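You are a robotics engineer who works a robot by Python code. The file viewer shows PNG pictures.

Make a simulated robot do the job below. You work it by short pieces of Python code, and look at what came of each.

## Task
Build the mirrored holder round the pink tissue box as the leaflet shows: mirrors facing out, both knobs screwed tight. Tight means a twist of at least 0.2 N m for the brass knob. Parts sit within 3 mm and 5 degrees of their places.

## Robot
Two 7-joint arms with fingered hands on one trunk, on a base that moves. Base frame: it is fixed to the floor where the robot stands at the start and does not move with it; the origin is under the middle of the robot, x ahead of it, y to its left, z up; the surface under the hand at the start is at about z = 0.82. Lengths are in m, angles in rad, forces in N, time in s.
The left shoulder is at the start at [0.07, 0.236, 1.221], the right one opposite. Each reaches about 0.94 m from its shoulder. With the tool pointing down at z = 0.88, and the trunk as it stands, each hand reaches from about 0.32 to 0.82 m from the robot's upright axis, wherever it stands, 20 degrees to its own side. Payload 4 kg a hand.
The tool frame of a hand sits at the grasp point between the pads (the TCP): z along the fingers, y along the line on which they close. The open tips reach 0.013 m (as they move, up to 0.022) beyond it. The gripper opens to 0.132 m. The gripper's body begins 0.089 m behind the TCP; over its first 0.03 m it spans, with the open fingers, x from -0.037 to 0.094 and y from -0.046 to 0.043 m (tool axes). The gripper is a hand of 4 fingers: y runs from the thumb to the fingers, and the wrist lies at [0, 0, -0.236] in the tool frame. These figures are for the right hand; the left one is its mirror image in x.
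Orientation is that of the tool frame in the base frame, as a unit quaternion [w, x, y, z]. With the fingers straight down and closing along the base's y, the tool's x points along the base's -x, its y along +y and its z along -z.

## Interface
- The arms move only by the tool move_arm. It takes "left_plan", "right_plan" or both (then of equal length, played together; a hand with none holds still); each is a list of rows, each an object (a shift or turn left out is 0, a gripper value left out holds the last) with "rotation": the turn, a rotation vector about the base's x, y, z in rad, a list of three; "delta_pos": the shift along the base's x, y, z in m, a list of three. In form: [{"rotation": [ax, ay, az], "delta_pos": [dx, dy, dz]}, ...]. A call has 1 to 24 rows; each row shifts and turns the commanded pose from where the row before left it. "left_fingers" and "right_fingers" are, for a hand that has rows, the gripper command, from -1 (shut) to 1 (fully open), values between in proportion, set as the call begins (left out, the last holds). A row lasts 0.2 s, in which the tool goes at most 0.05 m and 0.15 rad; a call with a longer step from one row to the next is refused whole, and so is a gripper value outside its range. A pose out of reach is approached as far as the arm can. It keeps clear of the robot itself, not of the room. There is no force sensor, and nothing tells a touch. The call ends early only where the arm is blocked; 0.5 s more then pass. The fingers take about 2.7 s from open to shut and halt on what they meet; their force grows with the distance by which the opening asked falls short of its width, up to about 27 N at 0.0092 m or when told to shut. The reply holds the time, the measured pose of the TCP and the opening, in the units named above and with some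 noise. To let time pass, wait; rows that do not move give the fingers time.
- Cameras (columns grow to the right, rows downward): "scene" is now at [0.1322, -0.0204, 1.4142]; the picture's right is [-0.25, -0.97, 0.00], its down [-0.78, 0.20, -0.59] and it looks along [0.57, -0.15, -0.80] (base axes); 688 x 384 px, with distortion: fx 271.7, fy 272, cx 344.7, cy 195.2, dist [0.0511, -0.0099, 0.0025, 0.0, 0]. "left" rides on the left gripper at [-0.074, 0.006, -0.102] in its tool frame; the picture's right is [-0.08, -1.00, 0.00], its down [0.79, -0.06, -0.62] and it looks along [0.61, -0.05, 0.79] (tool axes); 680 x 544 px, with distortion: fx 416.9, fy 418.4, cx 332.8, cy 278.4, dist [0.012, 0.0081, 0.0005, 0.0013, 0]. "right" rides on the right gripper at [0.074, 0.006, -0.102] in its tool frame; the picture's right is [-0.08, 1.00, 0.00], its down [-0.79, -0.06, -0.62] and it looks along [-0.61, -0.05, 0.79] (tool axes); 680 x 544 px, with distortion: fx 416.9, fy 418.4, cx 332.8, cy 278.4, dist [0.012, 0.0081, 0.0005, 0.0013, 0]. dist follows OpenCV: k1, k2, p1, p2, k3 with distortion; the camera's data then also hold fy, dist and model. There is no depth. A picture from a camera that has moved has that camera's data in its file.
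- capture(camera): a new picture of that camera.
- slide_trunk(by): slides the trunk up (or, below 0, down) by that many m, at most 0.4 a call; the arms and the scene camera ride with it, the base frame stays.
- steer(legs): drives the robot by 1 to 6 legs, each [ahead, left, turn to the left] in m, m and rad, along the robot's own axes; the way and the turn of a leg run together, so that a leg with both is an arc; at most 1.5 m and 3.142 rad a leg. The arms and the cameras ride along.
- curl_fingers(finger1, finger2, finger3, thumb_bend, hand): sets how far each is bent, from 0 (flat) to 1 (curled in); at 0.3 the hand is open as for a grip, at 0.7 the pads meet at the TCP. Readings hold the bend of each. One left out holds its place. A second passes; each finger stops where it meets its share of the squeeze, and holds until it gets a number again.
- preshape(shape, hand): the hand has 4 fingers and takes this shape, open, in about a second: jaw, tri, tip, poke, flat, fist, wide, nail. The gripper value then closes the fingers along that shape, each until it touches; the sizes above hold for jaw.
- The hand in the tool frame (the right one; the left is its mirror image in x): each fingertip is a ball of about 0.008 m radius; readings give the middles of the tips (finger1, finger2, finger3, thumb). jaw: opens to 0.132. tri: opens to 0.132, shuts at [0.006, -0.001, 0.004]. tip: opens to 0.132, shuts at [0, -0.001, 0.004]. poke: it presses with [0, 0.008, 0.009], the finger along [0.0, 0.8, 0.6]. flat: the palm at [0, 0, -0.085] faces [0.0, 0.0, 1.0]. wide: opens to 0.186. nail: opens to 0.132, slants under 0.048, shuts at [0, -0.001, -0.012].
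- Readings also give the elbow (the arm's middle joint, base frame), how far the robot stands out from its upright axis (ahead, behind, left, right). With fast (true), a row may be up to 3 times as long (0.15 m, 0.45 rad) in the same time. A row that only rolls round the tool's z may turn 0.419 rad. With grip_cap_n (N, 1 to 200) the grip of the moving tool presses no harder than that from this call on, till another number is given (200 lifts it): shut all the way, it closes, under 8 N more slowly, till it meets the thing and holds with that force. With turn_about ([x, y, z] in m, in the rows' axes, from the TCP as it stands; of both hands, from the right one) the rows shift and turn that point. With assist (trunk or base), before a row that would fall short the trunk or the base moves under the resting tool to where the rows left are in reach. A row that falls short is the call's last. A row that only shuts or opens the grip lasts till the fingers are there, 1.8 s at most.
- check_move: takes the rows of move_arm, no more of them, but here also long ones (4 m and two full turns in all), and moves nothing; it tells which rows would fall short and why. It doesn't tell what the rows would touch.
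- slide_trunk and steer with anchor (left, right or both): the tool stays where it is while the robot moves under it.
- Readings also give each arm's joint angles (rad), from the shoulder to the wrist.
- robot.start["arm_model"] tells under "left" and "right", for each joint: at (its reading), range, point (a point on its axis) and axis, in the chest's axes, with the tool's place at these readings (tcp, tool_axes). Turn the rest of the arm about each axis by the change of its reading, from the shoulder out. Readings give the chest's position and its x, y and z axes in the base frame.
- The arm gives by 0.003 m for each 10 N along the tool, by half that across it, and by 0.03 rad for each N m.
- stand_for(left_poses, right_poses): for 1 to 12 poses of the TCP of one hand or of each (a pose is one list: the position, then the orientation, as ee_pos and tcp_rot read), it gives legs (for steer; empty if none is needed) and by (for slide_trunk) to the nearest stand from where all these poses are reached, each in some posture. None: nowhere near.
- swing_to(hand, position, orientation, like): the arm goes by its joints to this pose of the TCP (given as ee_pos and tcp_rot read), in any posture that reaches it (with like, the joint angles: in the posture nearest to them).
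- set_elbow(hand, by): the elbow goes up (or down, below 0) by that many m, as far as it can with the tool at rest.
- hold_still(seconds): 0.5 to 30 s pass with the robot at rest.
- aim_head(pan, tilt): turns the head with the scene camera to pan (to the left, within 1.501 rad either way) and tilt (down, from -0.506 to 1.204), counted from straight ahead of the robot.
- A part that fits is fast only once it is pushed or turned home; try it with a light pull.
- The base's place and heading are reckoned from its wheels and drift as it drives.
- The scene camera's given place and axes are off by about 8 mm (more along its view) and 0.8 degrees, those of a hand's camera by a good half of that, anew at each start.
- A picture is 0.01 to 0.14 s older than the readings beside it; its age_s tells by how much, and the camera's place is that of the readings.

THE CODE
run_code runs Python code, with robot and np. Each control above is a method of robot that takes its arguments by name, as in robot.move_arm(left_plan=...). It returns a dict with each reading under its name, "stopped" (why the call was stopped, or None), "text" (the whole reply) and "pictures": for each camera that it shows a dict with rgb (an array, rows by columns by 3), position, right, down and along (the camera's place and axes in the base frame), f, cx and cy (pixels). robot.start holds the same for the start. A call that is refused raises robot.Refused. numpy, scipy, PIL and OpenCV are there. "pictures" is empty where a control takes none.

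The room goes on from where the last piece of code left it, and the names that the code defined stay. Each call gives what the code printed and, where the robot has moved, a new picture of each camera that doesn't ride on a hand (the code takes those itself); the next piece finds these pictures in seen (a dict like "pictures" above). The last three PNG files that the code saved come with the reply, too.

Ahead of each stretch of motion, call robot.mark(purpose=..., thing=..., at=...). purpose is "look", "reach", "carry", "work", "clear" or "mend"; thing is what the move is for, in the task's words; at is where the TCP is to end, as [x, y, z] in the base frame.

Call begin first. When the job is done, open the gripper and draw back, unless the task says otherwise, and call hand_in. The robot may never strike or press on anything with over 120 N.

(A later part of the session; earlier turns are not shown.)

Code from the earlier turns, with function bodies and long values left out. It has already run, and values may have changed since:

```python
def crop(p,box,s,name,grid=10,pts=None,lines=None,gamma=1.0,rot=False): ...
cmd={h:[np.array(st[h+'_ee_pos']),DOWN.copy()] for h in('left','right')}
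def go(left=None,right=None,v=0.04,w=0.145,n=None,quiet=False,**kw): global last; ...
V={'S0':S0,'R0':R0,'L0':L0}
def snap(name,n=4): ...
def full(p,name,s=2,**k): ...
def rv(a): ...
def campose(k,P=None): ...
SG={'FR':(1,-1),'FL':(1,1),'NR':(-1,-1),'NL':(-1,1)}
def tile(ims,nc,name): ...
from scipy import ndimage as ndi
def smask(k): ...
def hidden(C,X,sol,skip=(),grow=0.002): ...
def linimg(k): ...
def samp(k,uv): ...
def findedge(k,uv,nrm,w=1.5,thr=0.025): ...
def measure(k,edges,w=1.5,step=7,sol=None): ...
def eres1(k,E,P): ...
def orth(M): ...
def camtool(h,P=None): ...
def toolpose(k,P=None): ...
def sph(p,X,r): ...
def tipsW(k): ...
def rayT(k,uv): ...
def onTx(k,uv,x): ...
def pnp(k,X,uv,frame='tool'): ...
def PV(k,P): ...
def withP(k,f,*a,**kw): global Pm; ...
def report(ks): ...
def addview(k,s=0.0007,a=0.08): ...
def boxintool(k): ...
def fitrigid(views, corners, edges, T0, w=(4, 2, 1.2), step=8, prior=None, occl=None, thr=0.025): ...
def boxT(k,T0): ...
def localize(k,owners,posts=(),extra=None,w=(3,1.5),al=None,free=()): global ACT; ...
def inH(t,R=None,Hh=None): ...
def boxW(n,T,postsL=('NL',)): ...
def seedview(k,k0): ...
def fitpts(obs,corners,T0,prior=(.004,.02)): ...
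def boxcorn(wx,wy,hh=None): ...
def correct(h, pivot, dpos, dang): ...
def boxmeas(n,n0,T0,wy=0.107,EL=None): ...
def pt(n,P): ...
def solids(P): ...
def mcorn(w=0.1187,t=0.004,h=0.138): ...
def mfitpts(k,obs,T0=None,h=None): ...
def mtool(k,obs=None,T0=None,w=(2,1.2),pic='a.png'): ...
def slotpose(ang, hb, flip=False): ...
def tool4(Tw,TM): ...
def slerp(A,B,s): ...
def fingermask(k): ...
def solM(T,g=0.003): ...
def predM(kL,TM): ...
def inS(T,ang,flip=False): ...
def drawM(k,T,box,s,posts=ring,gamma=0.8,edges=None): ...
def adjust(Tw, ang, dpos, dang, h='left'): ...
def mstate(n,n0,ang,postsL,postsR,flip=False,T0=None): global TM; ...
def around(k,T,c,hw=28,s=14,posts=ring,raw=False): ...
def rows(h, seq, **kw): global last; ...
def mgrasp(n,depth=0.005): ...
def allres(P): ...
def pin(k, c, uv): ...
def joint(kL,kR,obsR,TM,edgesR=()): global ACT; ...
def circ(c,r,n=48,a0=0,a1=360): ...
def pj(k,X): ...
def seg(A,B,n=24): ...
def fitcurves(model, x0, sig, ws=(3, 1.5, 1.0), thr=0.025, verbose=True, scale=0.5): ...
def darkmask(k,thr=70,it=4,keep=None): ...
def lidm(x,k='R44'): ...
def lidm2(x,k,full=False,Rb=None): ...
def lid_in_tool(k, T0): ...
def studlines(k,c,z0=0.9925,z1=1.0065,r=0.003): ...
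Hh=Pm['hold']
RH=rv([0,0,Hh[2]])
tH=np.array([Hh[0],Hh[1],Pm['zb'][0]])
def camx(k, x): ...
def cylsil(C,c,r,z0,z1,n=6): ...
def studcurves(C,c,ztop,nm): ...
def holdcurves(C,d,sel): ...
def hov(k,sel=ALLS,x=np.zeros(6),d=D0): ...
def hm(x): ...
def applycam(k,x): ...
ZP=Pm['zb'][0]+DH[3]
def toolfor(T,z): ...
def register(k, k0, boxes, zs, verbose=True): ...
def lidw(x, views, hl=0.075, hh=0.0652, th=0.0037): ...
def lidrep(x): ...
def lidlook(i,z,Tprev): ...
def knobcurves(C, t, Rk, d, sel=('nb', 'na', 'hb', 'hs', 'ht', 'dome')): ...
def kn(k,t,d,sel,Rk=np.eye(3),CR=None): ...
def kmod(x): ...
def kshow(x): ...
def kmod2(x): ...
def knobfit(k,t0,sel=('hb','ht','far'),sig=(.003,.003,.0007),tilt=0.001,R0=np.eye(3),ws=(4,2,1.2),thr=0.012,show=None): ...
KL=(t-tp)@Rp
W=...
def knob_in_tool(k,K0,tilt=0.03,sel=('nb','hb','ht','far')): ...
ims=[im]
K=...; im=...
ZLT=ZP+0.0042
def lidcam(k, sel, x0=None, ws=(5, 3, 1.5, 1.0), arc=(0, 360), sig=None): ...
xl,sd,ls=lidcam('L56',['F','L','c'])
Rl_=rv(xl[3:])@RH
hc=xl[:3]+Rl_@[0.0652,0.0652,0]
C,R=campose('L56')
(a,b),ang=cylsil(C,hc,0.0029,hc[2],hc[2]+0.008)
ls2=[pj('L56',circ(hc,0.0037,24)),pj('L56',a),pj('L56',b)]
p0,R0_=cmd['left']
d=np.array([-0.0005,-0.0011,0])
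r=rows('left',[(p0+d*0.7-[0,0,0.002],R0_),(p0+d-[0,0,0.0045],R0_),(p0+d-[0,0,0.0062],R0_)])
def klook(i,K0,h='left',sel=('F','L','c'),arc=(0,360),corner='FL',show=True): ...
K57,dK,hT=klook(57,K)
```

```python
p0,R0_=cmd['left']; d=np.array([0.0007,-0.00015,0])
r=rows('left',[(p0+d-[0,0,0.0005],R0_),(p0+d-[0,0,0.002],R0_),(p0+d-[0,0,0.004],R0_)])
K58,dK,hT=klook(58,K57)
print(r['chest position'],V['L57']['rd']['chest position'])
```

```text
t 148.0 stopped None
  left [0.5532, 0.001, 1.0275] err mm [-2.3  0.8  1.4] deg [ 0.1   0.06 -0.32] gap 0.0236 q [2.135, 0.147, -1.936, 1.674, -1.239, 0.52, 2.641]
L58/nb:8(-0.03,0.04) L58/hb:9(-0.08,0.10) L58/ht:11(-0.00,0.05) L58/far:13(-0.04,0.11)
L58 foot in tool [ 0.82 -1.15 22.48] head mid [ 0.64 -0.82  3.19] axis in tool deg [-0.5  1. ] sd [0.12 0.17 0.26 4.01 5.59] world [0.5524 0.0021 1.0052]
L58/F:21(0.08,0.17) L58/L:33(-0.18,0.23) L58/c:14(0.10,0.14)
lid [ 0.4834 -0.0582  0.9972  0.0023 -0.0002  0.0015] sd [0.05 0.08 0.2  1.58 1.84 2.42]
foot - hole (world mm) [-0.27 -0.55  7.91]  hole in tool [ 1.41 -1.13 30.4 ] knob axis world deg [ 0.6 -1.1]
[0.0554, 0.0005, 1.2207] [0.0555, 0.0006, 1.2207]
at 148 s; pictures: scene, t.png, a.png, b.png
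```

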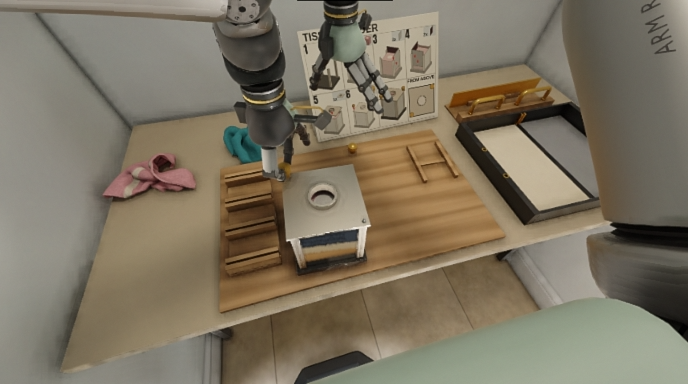

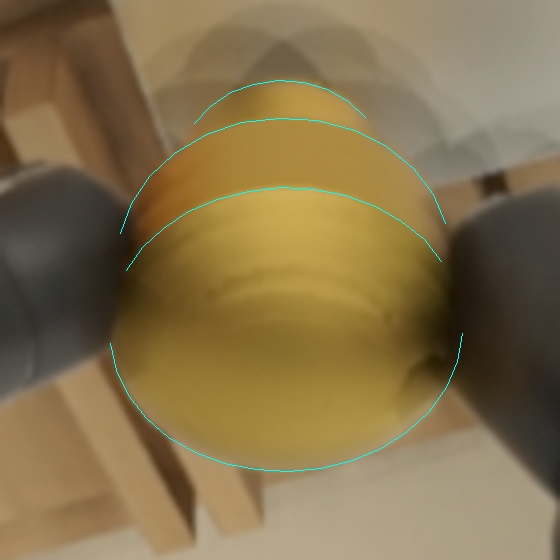

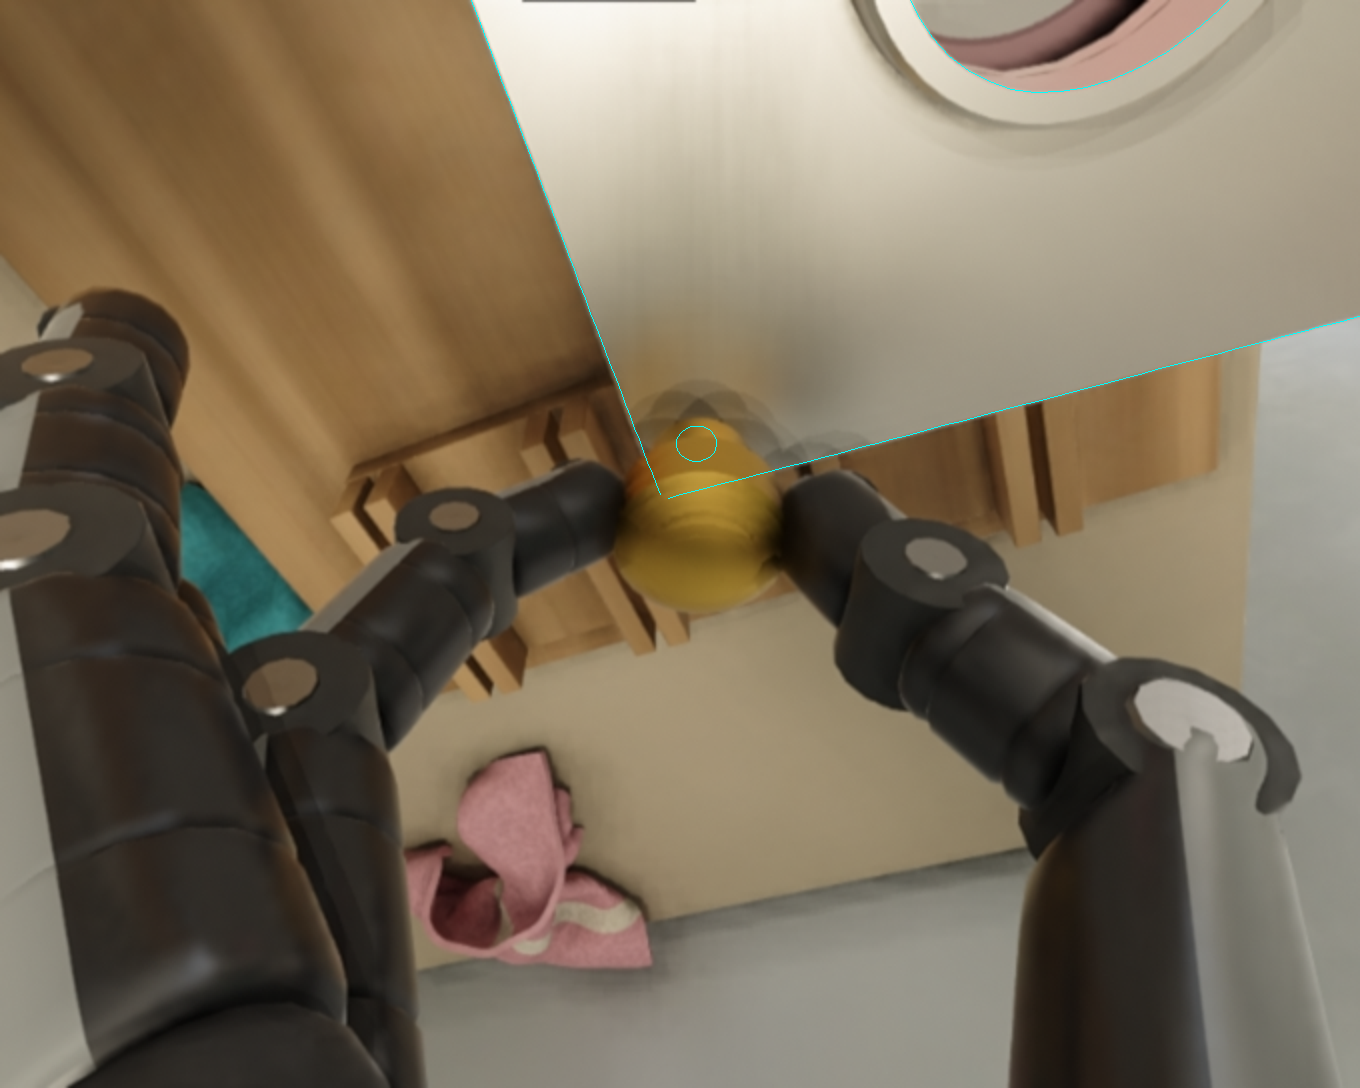

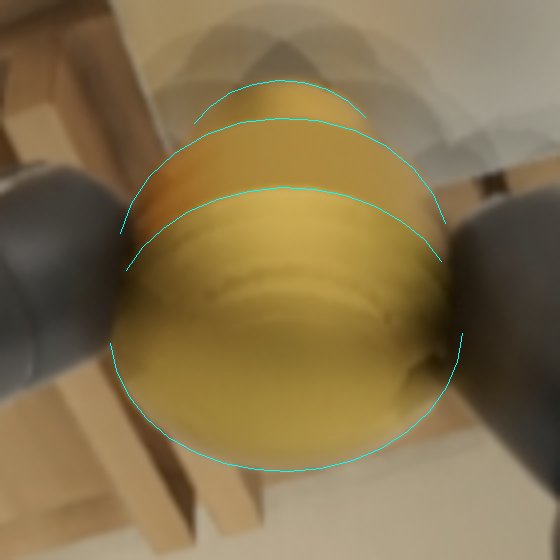

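```python
p0,R0_=cmd['left']; d=np.array([0.0,0.0003,0])
r=rows('left',[(p0+d-[0,0,0.0015],R0_),(p0+d-[0,0,0.003],R0_)])
K59,dK,hT=klook(59,K58)
print(r['chest position'],r['left_fingertips'])
```

```text
t 148.9 stopped None
  left [0.554, 0.0006, 1.0252] err mm [-1.5  0.1  2.1] deg [-0.04 -0.16  0.25] gap 0.0237 q [2.128, 0.152, -1.936, 1.681, -1.237, 0.511, 2.651]
L59/nb:7(0.11,0.08) L59/hb:9(-0.13,0.05) L59/ht:11(0.08,0.11) L59/far:14(0.01,0.14)
L59 foot in tool [ 0.7  -0.88 22.53] head mid [ 0.47 -0.98  3.23] axis in tool deg [-0.7 -0.3] sd [0.12 0.17 0.25 4.06 5.54] world [0.5533 0.0015 1.0025]
L59/F:20(0.08,0.07) L59/L:31(-0.21,0.32) L59/c:14(0.07,0.08)
lid [ 0.4851 -0.0589  0.997   0.0016 -0.0006  0.0044] sd [0.05 0.07 0.18 1.55 1.83 2.42]
foot - hole (world mm) [-0.89 -0.7   5.37]  hole in tool [ 1.71 -0.38 27.91] knob axis world deg [-0.7 -0.5]
[0.0551, -0.0006, 1.2221] [[-0.0232, 0.0802, 0.0029], [0.0001, 0.018, 0.0046], [0.0229, 0.0869, 0.0], [0.0008, -0.0208, 0.0027]]
at 149 s; pictures: scene, t.png, a.png, b.png
```

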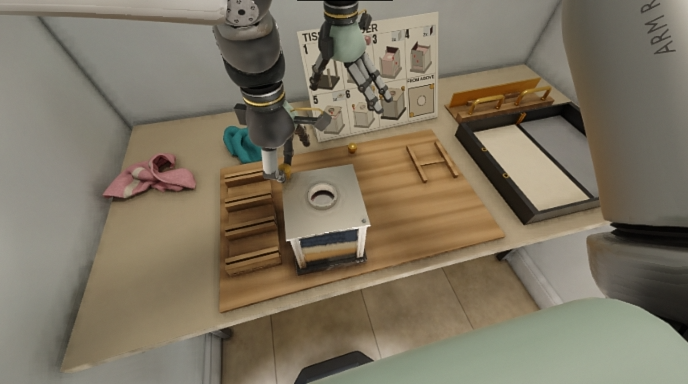

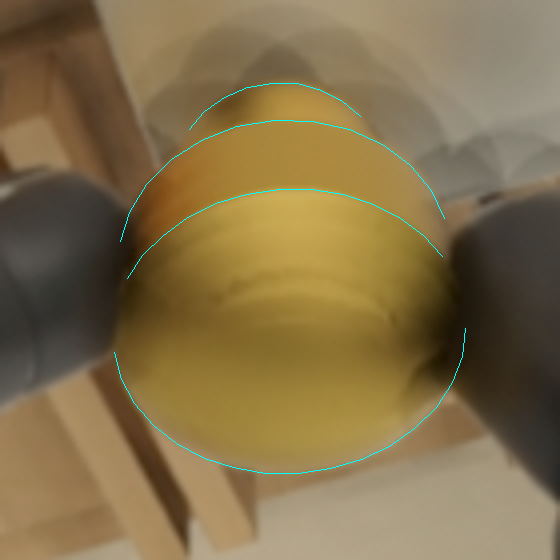

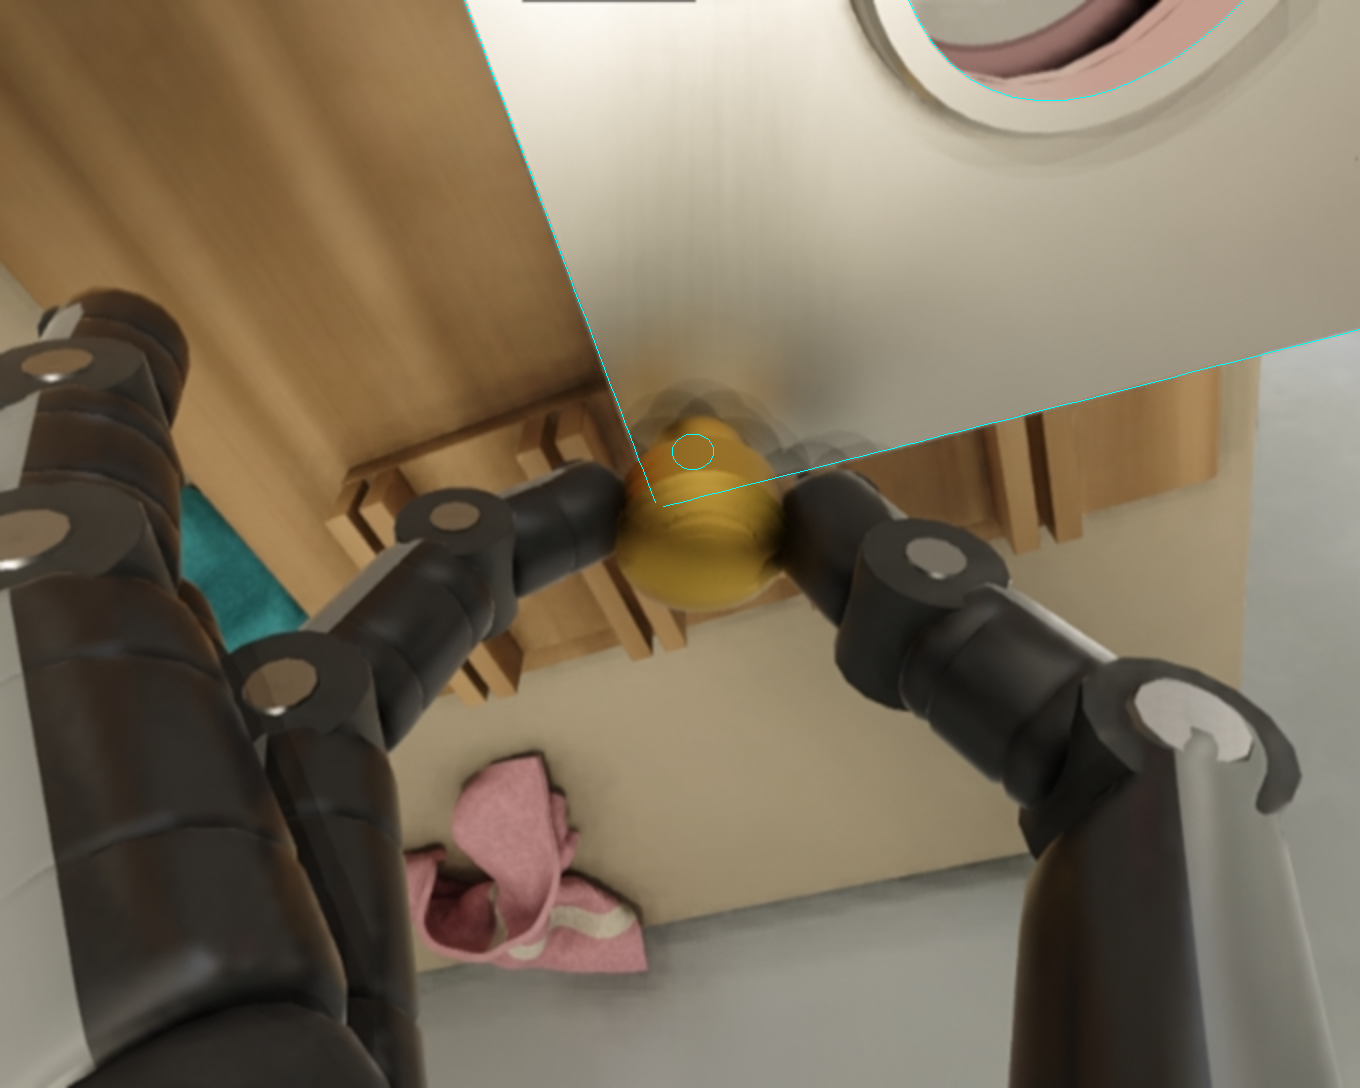

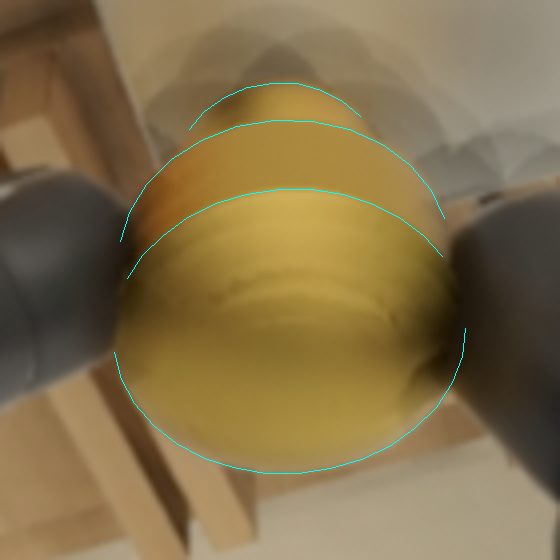

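```python
robot.mark(purpose='work',thing='brass knob',at=[0.554,0.002,1.02])
r=robot.curl_fingers(finger1=0.0,finger3=0.0,hand='left'); last=r
print(r['text'])
snap('L60',4); addview('L60')
a=V['L59']['rgb'].astype(int); b=V['L60']['rgb'].astype(int)
tile([crop(V['L59'],(200,180,500,330),4,'t.png',grid=10,gamma=0.7),crop(V['L60'],(200,180,500,330),4,'t.png',grid=10,gamma=0.7)],1,'a.png')
```

```text
clock: 149.8
left_ee_pos: [0.5542, 0.0005, 1.0252]
left_tcp_rot: [0.001, 0.842, 0.539, 0.001]
left_finger_gap: 0.1087
left_shape: fingers
left_bend: [0.04, 0.64, 0.11, 0.63]
left_fingertips: [[-0.0225, 0.0999, -0.0101], [0.0001, 0.018, 0.0046], [0.0236, 0.0918, -0.0026], [0.0008, -0.0208, 0.0027]]
left_joint angles: [2.128, 0.15, -1.936, 1.679, -1.237, 0.513, 2.651]
left_elbow: [0.4241, 0.26, 1.3937]
right_ee_pos: [0.7059, -0.1559, 1.0611]
right_tcp_rot: [-0.001, 0.921, -0.391, -0.001]
right_finger_gap: 0.1315
right_shape: tip
right_bend: [0.01, 0.3, 0.0, 0.3]
right_fingertips: [[0.0226, 0.1016, -0.0125], [0.0002, 0.0738, 0.0048], [-0.0228, 0.1026, -0.012], [-0.0004, -0.0758, 0.004]]
right_joint angles: [2.182, 0.145, -2.384, 1.148, -1.175, 0.831, -1.421]
right_elbow: [0.4159, -0.2644, 1.4021]
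trunk travel left (down, up): [-0.7, 0.24]
robot x, y, heading: [0.0533, 0.0001, -0.004]
stands out: [0.728, 0.288, 0.324, 0.348]
chest position: [0.0552, -0.0006, 1.2221]
chest axes: [[1.0, 0.0005, -0.0039], [-0.0005, 1.0, 0.0007], [0.0039, -0.0007, 1.0]]
head pan, tilt: [-0.255, 0.932]
at 150 s; pictures: scene, t.png, a.png
```

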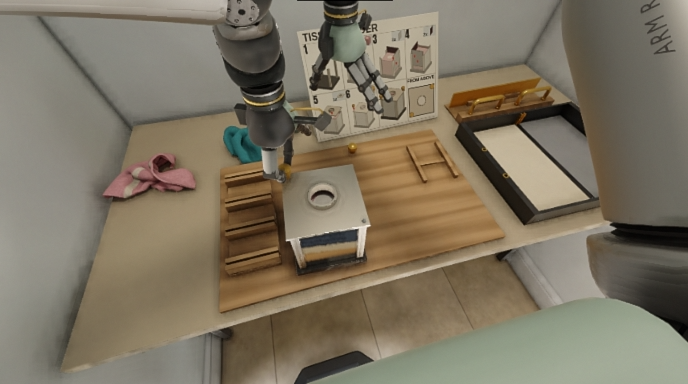

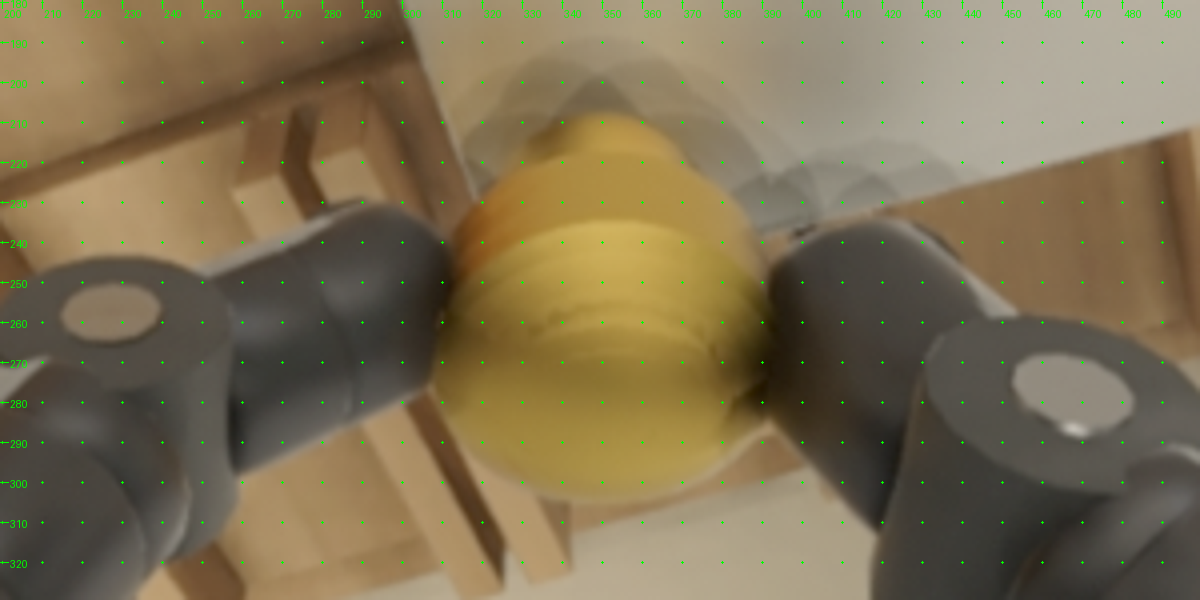

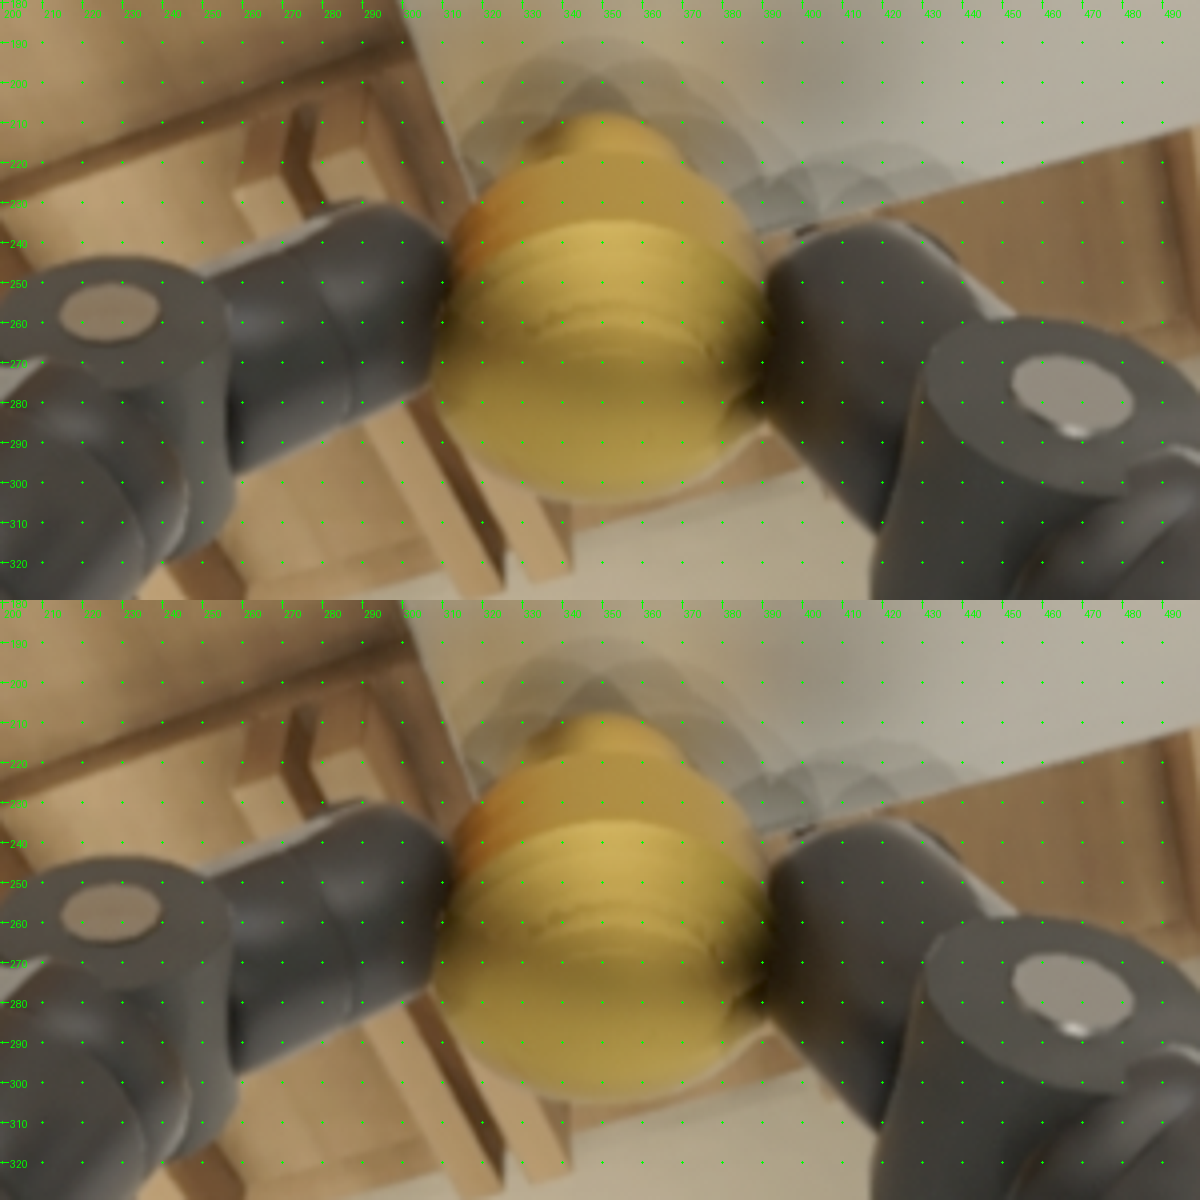

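```python
def twist(h,ang,off,dz=0.0,dz0=0.0,shift=(0,0),step=0.4,**kw):
    # roll by ang (rad, + = counter-clockwise from above) about the vertical through the tool point off
    p0,R0_=cmd[h]; ax=p0+R0_@np.r_[off,0]; n=int(np.ceil(abs(ang)/step-1e-9))+1
    wts=np.ones(n); wts[0]=wts[-1]=0.5; s=np.cumsum(wts)/wts.sum(); seq=[]
    for i,u in enumerate(s):
        R=rv([0,0,ang*u])@R0_; e=min(1,(i+1)/2); seq.append((ax+np.r_[shift,0]*e-R@np.r_[off,0]+[0,0,dz*u+dz0*e],R))
    return rows(h,seq,**kw)
def yawof(R): return np.degrees(np.arctan2(-R[1,0],-R[0,0]))
try:
    r=twist('left',-np.radians(111),(0.0012,-0.0008),dz=-0.0004,dz0=-0.0008)
    print(r['left_fingertips'])
    for k in('L61','R61','S61'): snap(k,6); addview(k)
    K61,Rk,im=knob_in_tool('L61',K59)
    full(V['L61'],'a.png',2); crop(V['R61'],(300,410,420,520),9,'b.png',grid=10)
except robot.Refused as e: print('refused',e)
```

```text
t 151.4 stopped None
  left [0.5507, 0.0025, 1.025] err mm [-3.2  0.3  3.1] deg [ 0.13  0.32 -0.26] gap 0.1107 q [2.318, 0.077, -2.19, 1.737, -0.906, 0.651, 0.84]
[[-0.0238, 0.1016, -0.0116], [0.0001, 0.018, 0.0046], [0.0236, 0.0918, -0.0026], [0.0007, -0.0204, 0.0022]]
L61/nb:8(0.08,0.10) L61/hb:12(-0.03,0.08) L61/ht:11(0.01,0.12) L61/far:14(-0.01,0.09)
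L61 foot in tool [ 0.98 -0.6  22.28] head mid [ 0.73 -0.54  2.98] axis in tool deg [-0.7  0.2] sd [0.14 0.14 0.23 4.78 4.63] world [0.5534 0.0017 1.0023]
at 151 s; pictures: scene, t.png, a.png, b.png
```

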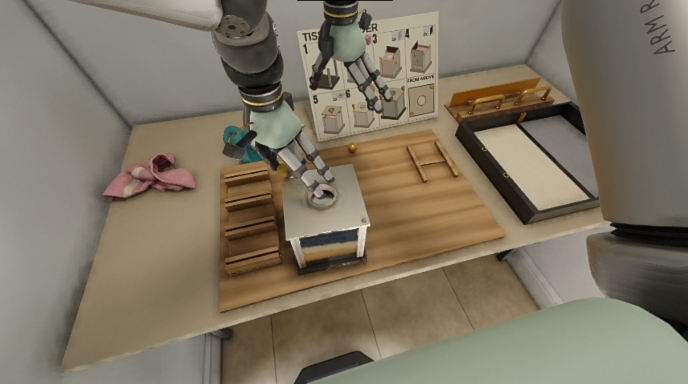

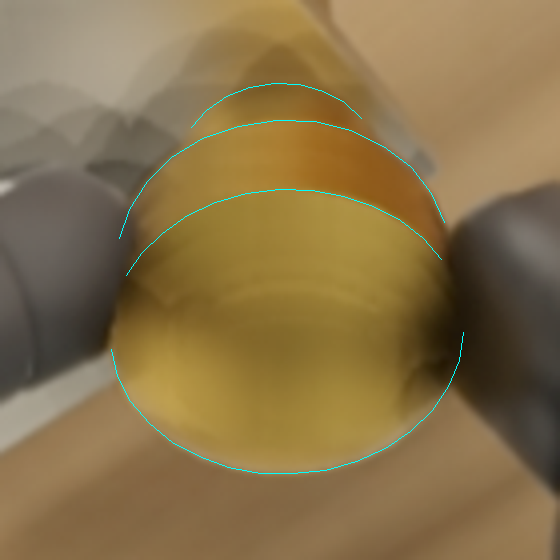

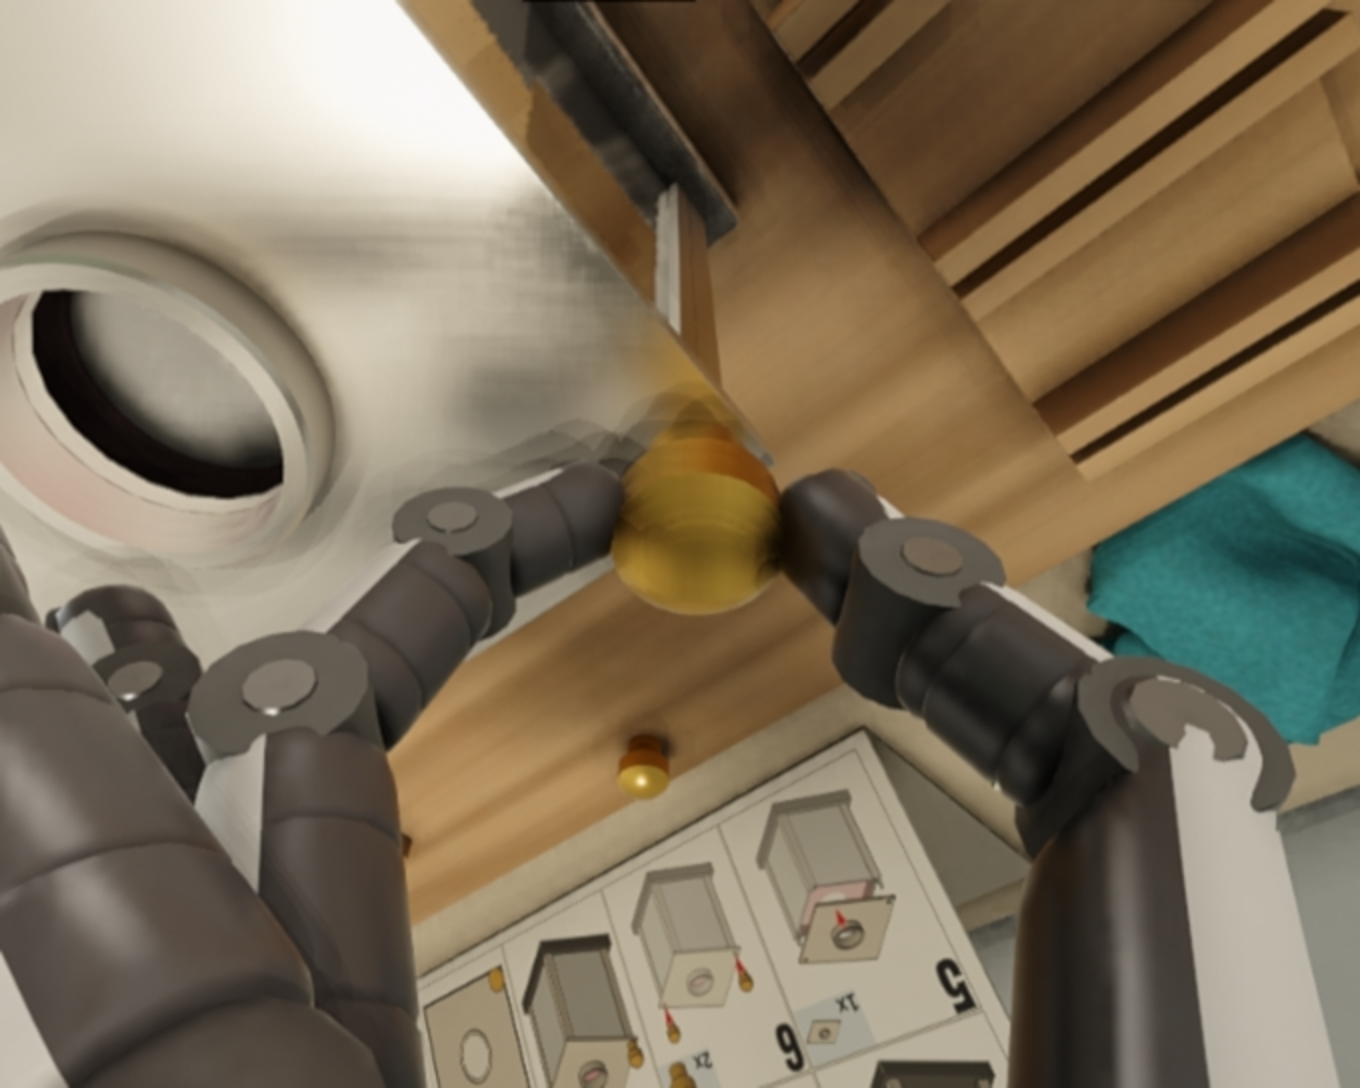

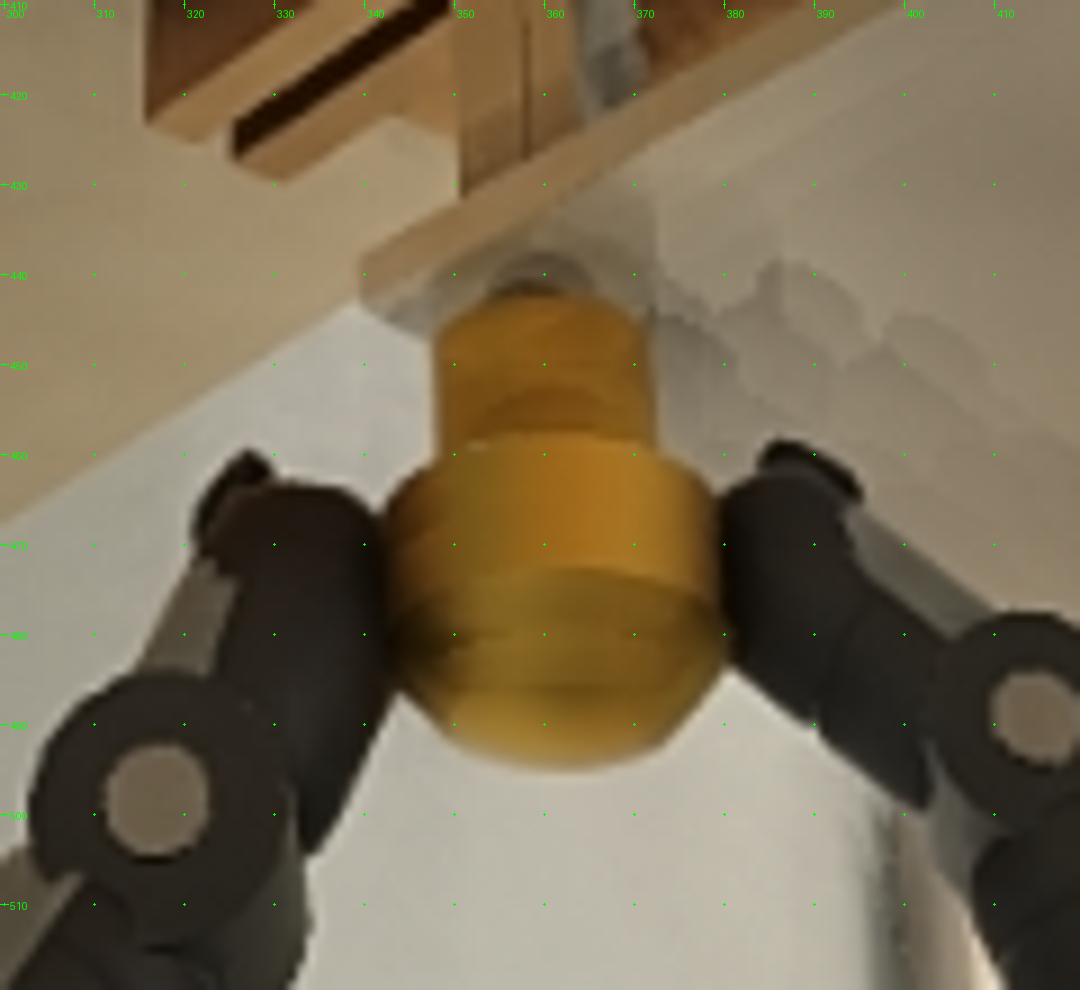

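```python
def lidside(k,sel,x0=None):
    hl=0.075
    E={'F':([hl,-hl,0],[hl,hl,0]),'L':([hl,hl,0],[-hl,hl,0]),'N':([-hl,-hl,0],[-hl,hl,0]),'R':([-hl,-hl,0],[hl,-hl,0])}
    def f(x):
        R=rv(x[3:6])@RH; o=[]
        for s in sel:
            X=seg(*E[s[0]],50)-[0,0,0.0042*(len(s)>1)] if s[0] in E else circ((0,0,0.0129),0.0234,40)
            o.append((s,k,pj(k,x[:3]+X@R.T)))
        return o
    x,sd=fitcurves(f,np.r_[Hh[0],Hh[1]-0.0004,ZLT,0,0,0] if x0 is None else x0,[.0015,.0015,.001,.002,.002,.004],ws=(2.5,1.5,1.0)); return x,sd,[m[2] for m in f(x)]
def handmask(k,h):
    # the other hand's fingers as seen in view k
    g=V[k]['rgb'].astype(float).max(2); return ndi.binary_dilation(ndi.binary_opening(g<70,iterations=2),iterations=3)
def gapside(k,corner,g0,sel=('F','Fb','L','R','c'),soff=(-0.0003,0.0002),ksel=('nb','na','hb','ht','dome'),show=True):
    Hk=tH+RH@np.r_[np.array(SG[corner])*0.0652,0.17]; u,v=pj(k,Hk+[0,0,0.008])[0]; yy,xx=np.mgrid[:544,:680]
    rr=417*0.019/np.linalg.norm(Hk-campose(k)[0])
    V[k]['mask']=handmask(k,None)|(np.hypot(xx-u,yy-v)<rr)
    xl,sd,ls=lidside(k,sel); del V[k]['mask']
    hc=xl[:3]+rv(xl[3:])@RH@(np.array([*SG[corner],0])*0.0652)
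    t,Rk,sdk,im=knobfit(k,hc+np.r_[soff,g0],sel=ksel,sig=(.00015,.00015,.002),tilt=0.004,ws=(3,1.5,1.0))
    print(k,'lid',np.round(xl,4),'gap mm %.2f'%((t-hc)[2]*1000),'xy',np.round((t-hc)[:2]*1000,2),'sd %.2f'%(sdk[2]*1000))
    if show: full(V[k],'a.png',2,lines=ls); im.save('b.png')
    return (t-hc)[2],xl
g61,xl61=gapside('R61','FL',0.0045)
xl52,sd,ls=lidside('R52',('F','Fb','L','R','c')); print(np.round(xl52,4))
hc=xl52[:3]+rv(xl52[3:])@RH@[0.0652,0.0652,0]
crop(V['R52'],(340,425,380,470),16,'c.png',grid=0,lines=ls+[pj('R52',circ(hc,0.0037,24))]+[pj('R52',X) for n,X in studcurves(campose('R52')[0],hc+[-0.0003,0.0002,0],hc[2]+0.0106,'s')])
```

```text
R61/F:48(0.21,0.10) R61/Fb:50(-0.14,0.10) R61/L:15(-0.02,0.08) R61/R:21(0.06,0.11) R61/c:20(-0.08,0.35)
R61/nb:9(0.07,0.40) R61/na:5(0.28,0.02) R61/na2:5(0.13,0.01) R61/hb:13(-0.30,0.16) R61/ht:9(0.05,0.06) R61/dome:9(-0.14,0.10)
R61 lid [ 0.4835 -0.0576  0.9961 -0.0013 -0.0016  0.001 ] gap mm 4.26 xy [-0.66 -0.17] sd 0.11
R52/F:50(0.31,0.06) R52/Fb:48(-0.10,0.10) R52/L:49(-0.07,0.14) R52/R:20(0.05,0.14) R52/c:37(-0.17,0.51)
[ 0.4835 -0.0571  0.9957 -0.0008 -0.0024  0.0005]
at 151 s; pictures: a.png, b.png, c.png
```

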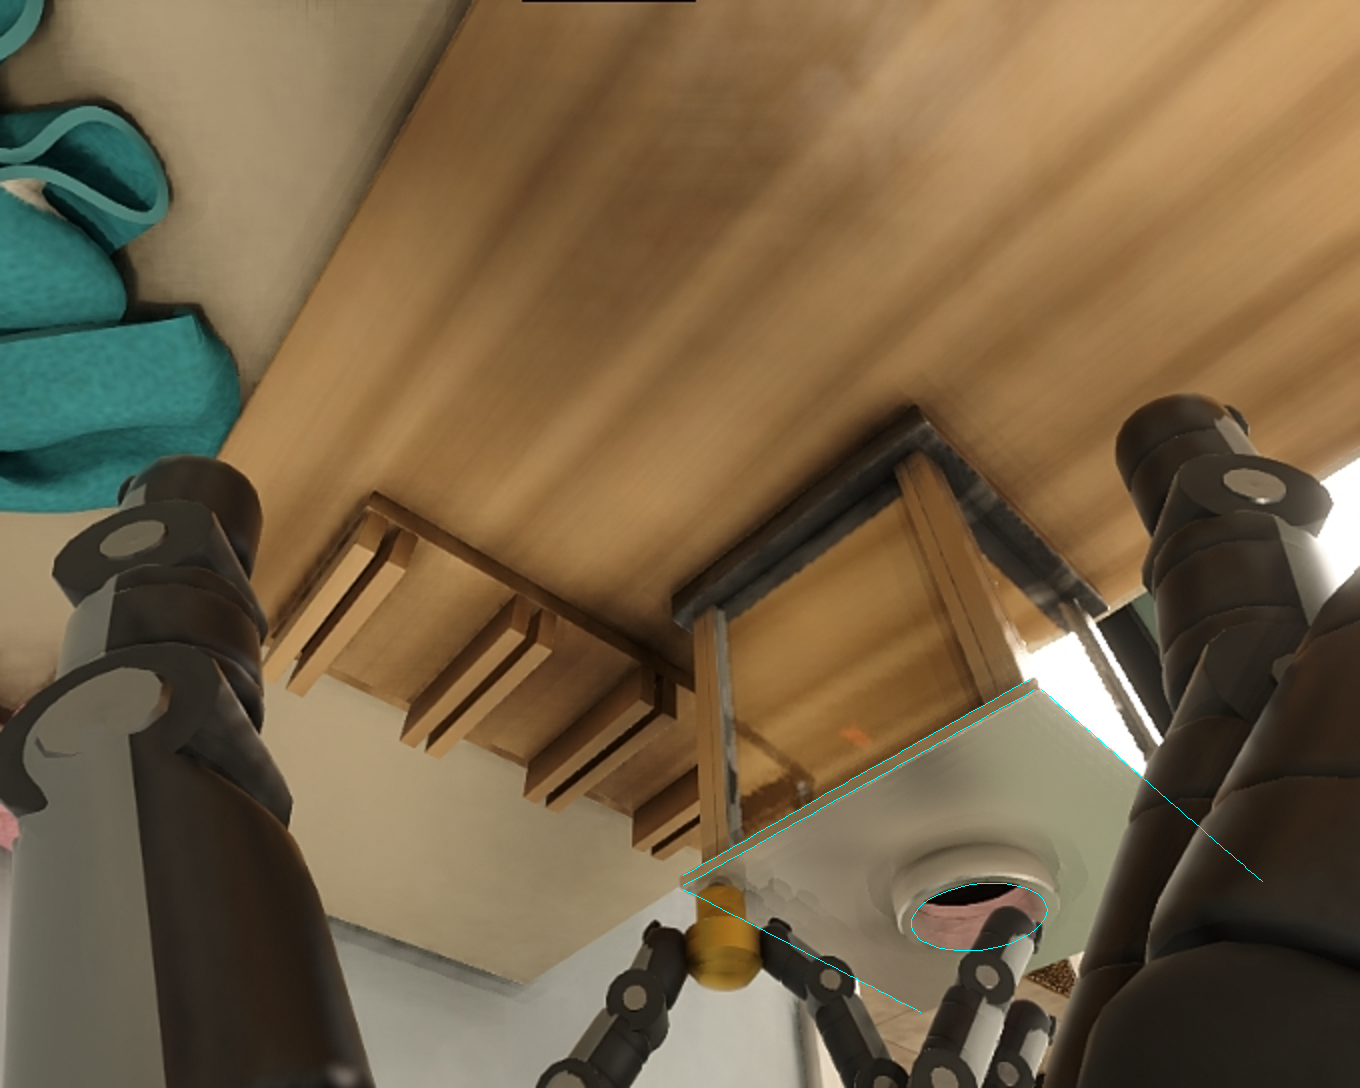

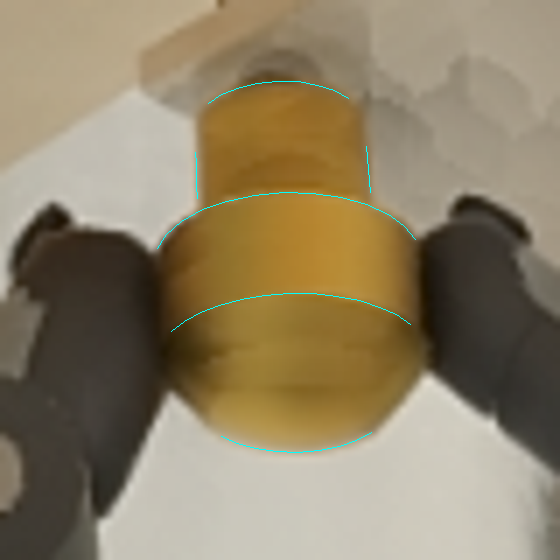

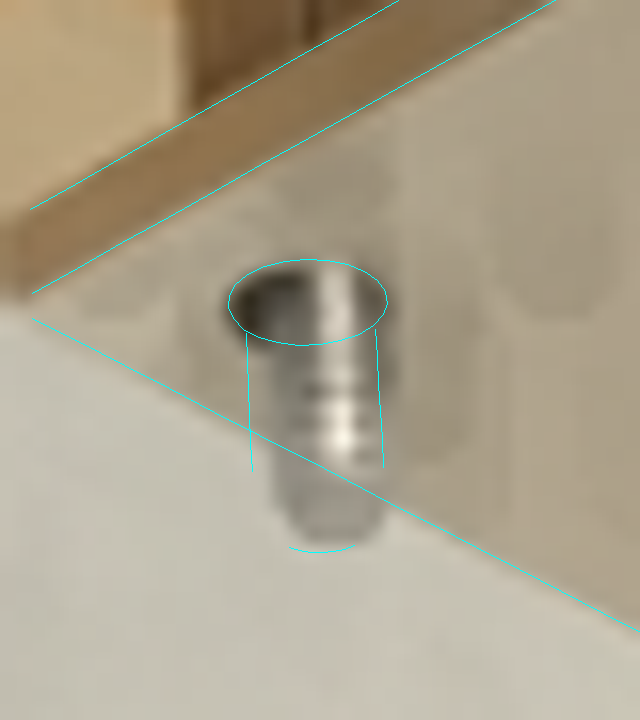

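```python
print({k:v for k,v in last.items() if 'allow' in k})
r=twist('left',-np.radians(200),(0.0011,-0.0006),dz=-0.0003)
print({k:v for k,v in last.items() if 'allow' in k},r['left_fingertips'],yawof(cmd['left'][1]))
for k in('L62','R62','S62'): snap(k,6); addview(k)
K62,Rk,im=knob_in_tool('L62',K61)
g62,xl62=gapside('R62','FL',0.0037)
full(V['L62'],'c.png',1)
```

```text
{"left joints allow a turn about the tool's z of": [4.014, -2.269]}
t 153.8 stopped None
  left [0.5546, 0.0014, 1.0233] err mm [-1.5  0.3  1.7] deg [ 0.07 -0.32 -0.08] gap 0.1111 q [2.403, 0.01, -2.313, 1.752, -0.721, 0.695, -2.567]
{"left joints allow a turn about the tool's z of": [0.524, -5.76]} [[-0.0238, 0.1016, -0.0116], [0.0001, 0.018, 0.0046], [0.0231, 0.092, -0.004], [-0.0005, -0.0207, 0.0025]] -65.99999999999997
L62/nb:8(0.12,0.17) L62/hb:9(-0.15,0.05) L62/ht:12(0.07,0.15) L62/far:13(-0.01,0.10)
L62 foot in tool [ 0.89 -1.12 22.39] head mid [ 0.74 -1.17  3.09] axis in tool deg [-0.4 -0.1] sd [0.12 0.18 0.24 4.84 5.31] world [0.5541 0.0018 1.0011]
R62/F:48(0.33,0.09) R62/Fb:50(-0.14,0.10) R62/L:26(-0.05,0.10) R62/R:21(0.08,0.11) R62/c:29(0.03,0.45)
R62/nb:9(0.19,0.29) R62/na:5(0.17,0.07) R62/na2:5(0.17,0.03) R62/hb:11(-0.27,0.12) R62/ht:12(0.05,0.07) R62/dome:9(-0.10,0.18)
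R62 lid [ 0.4836 -0.0573  0.9959 -0.0012 -0.0022 -0.0004] gap mm 3.74 xy [-0.67 -0.16] sd 0.11
at 154 s; pictures: scene, a.png, b.png, c.png
```

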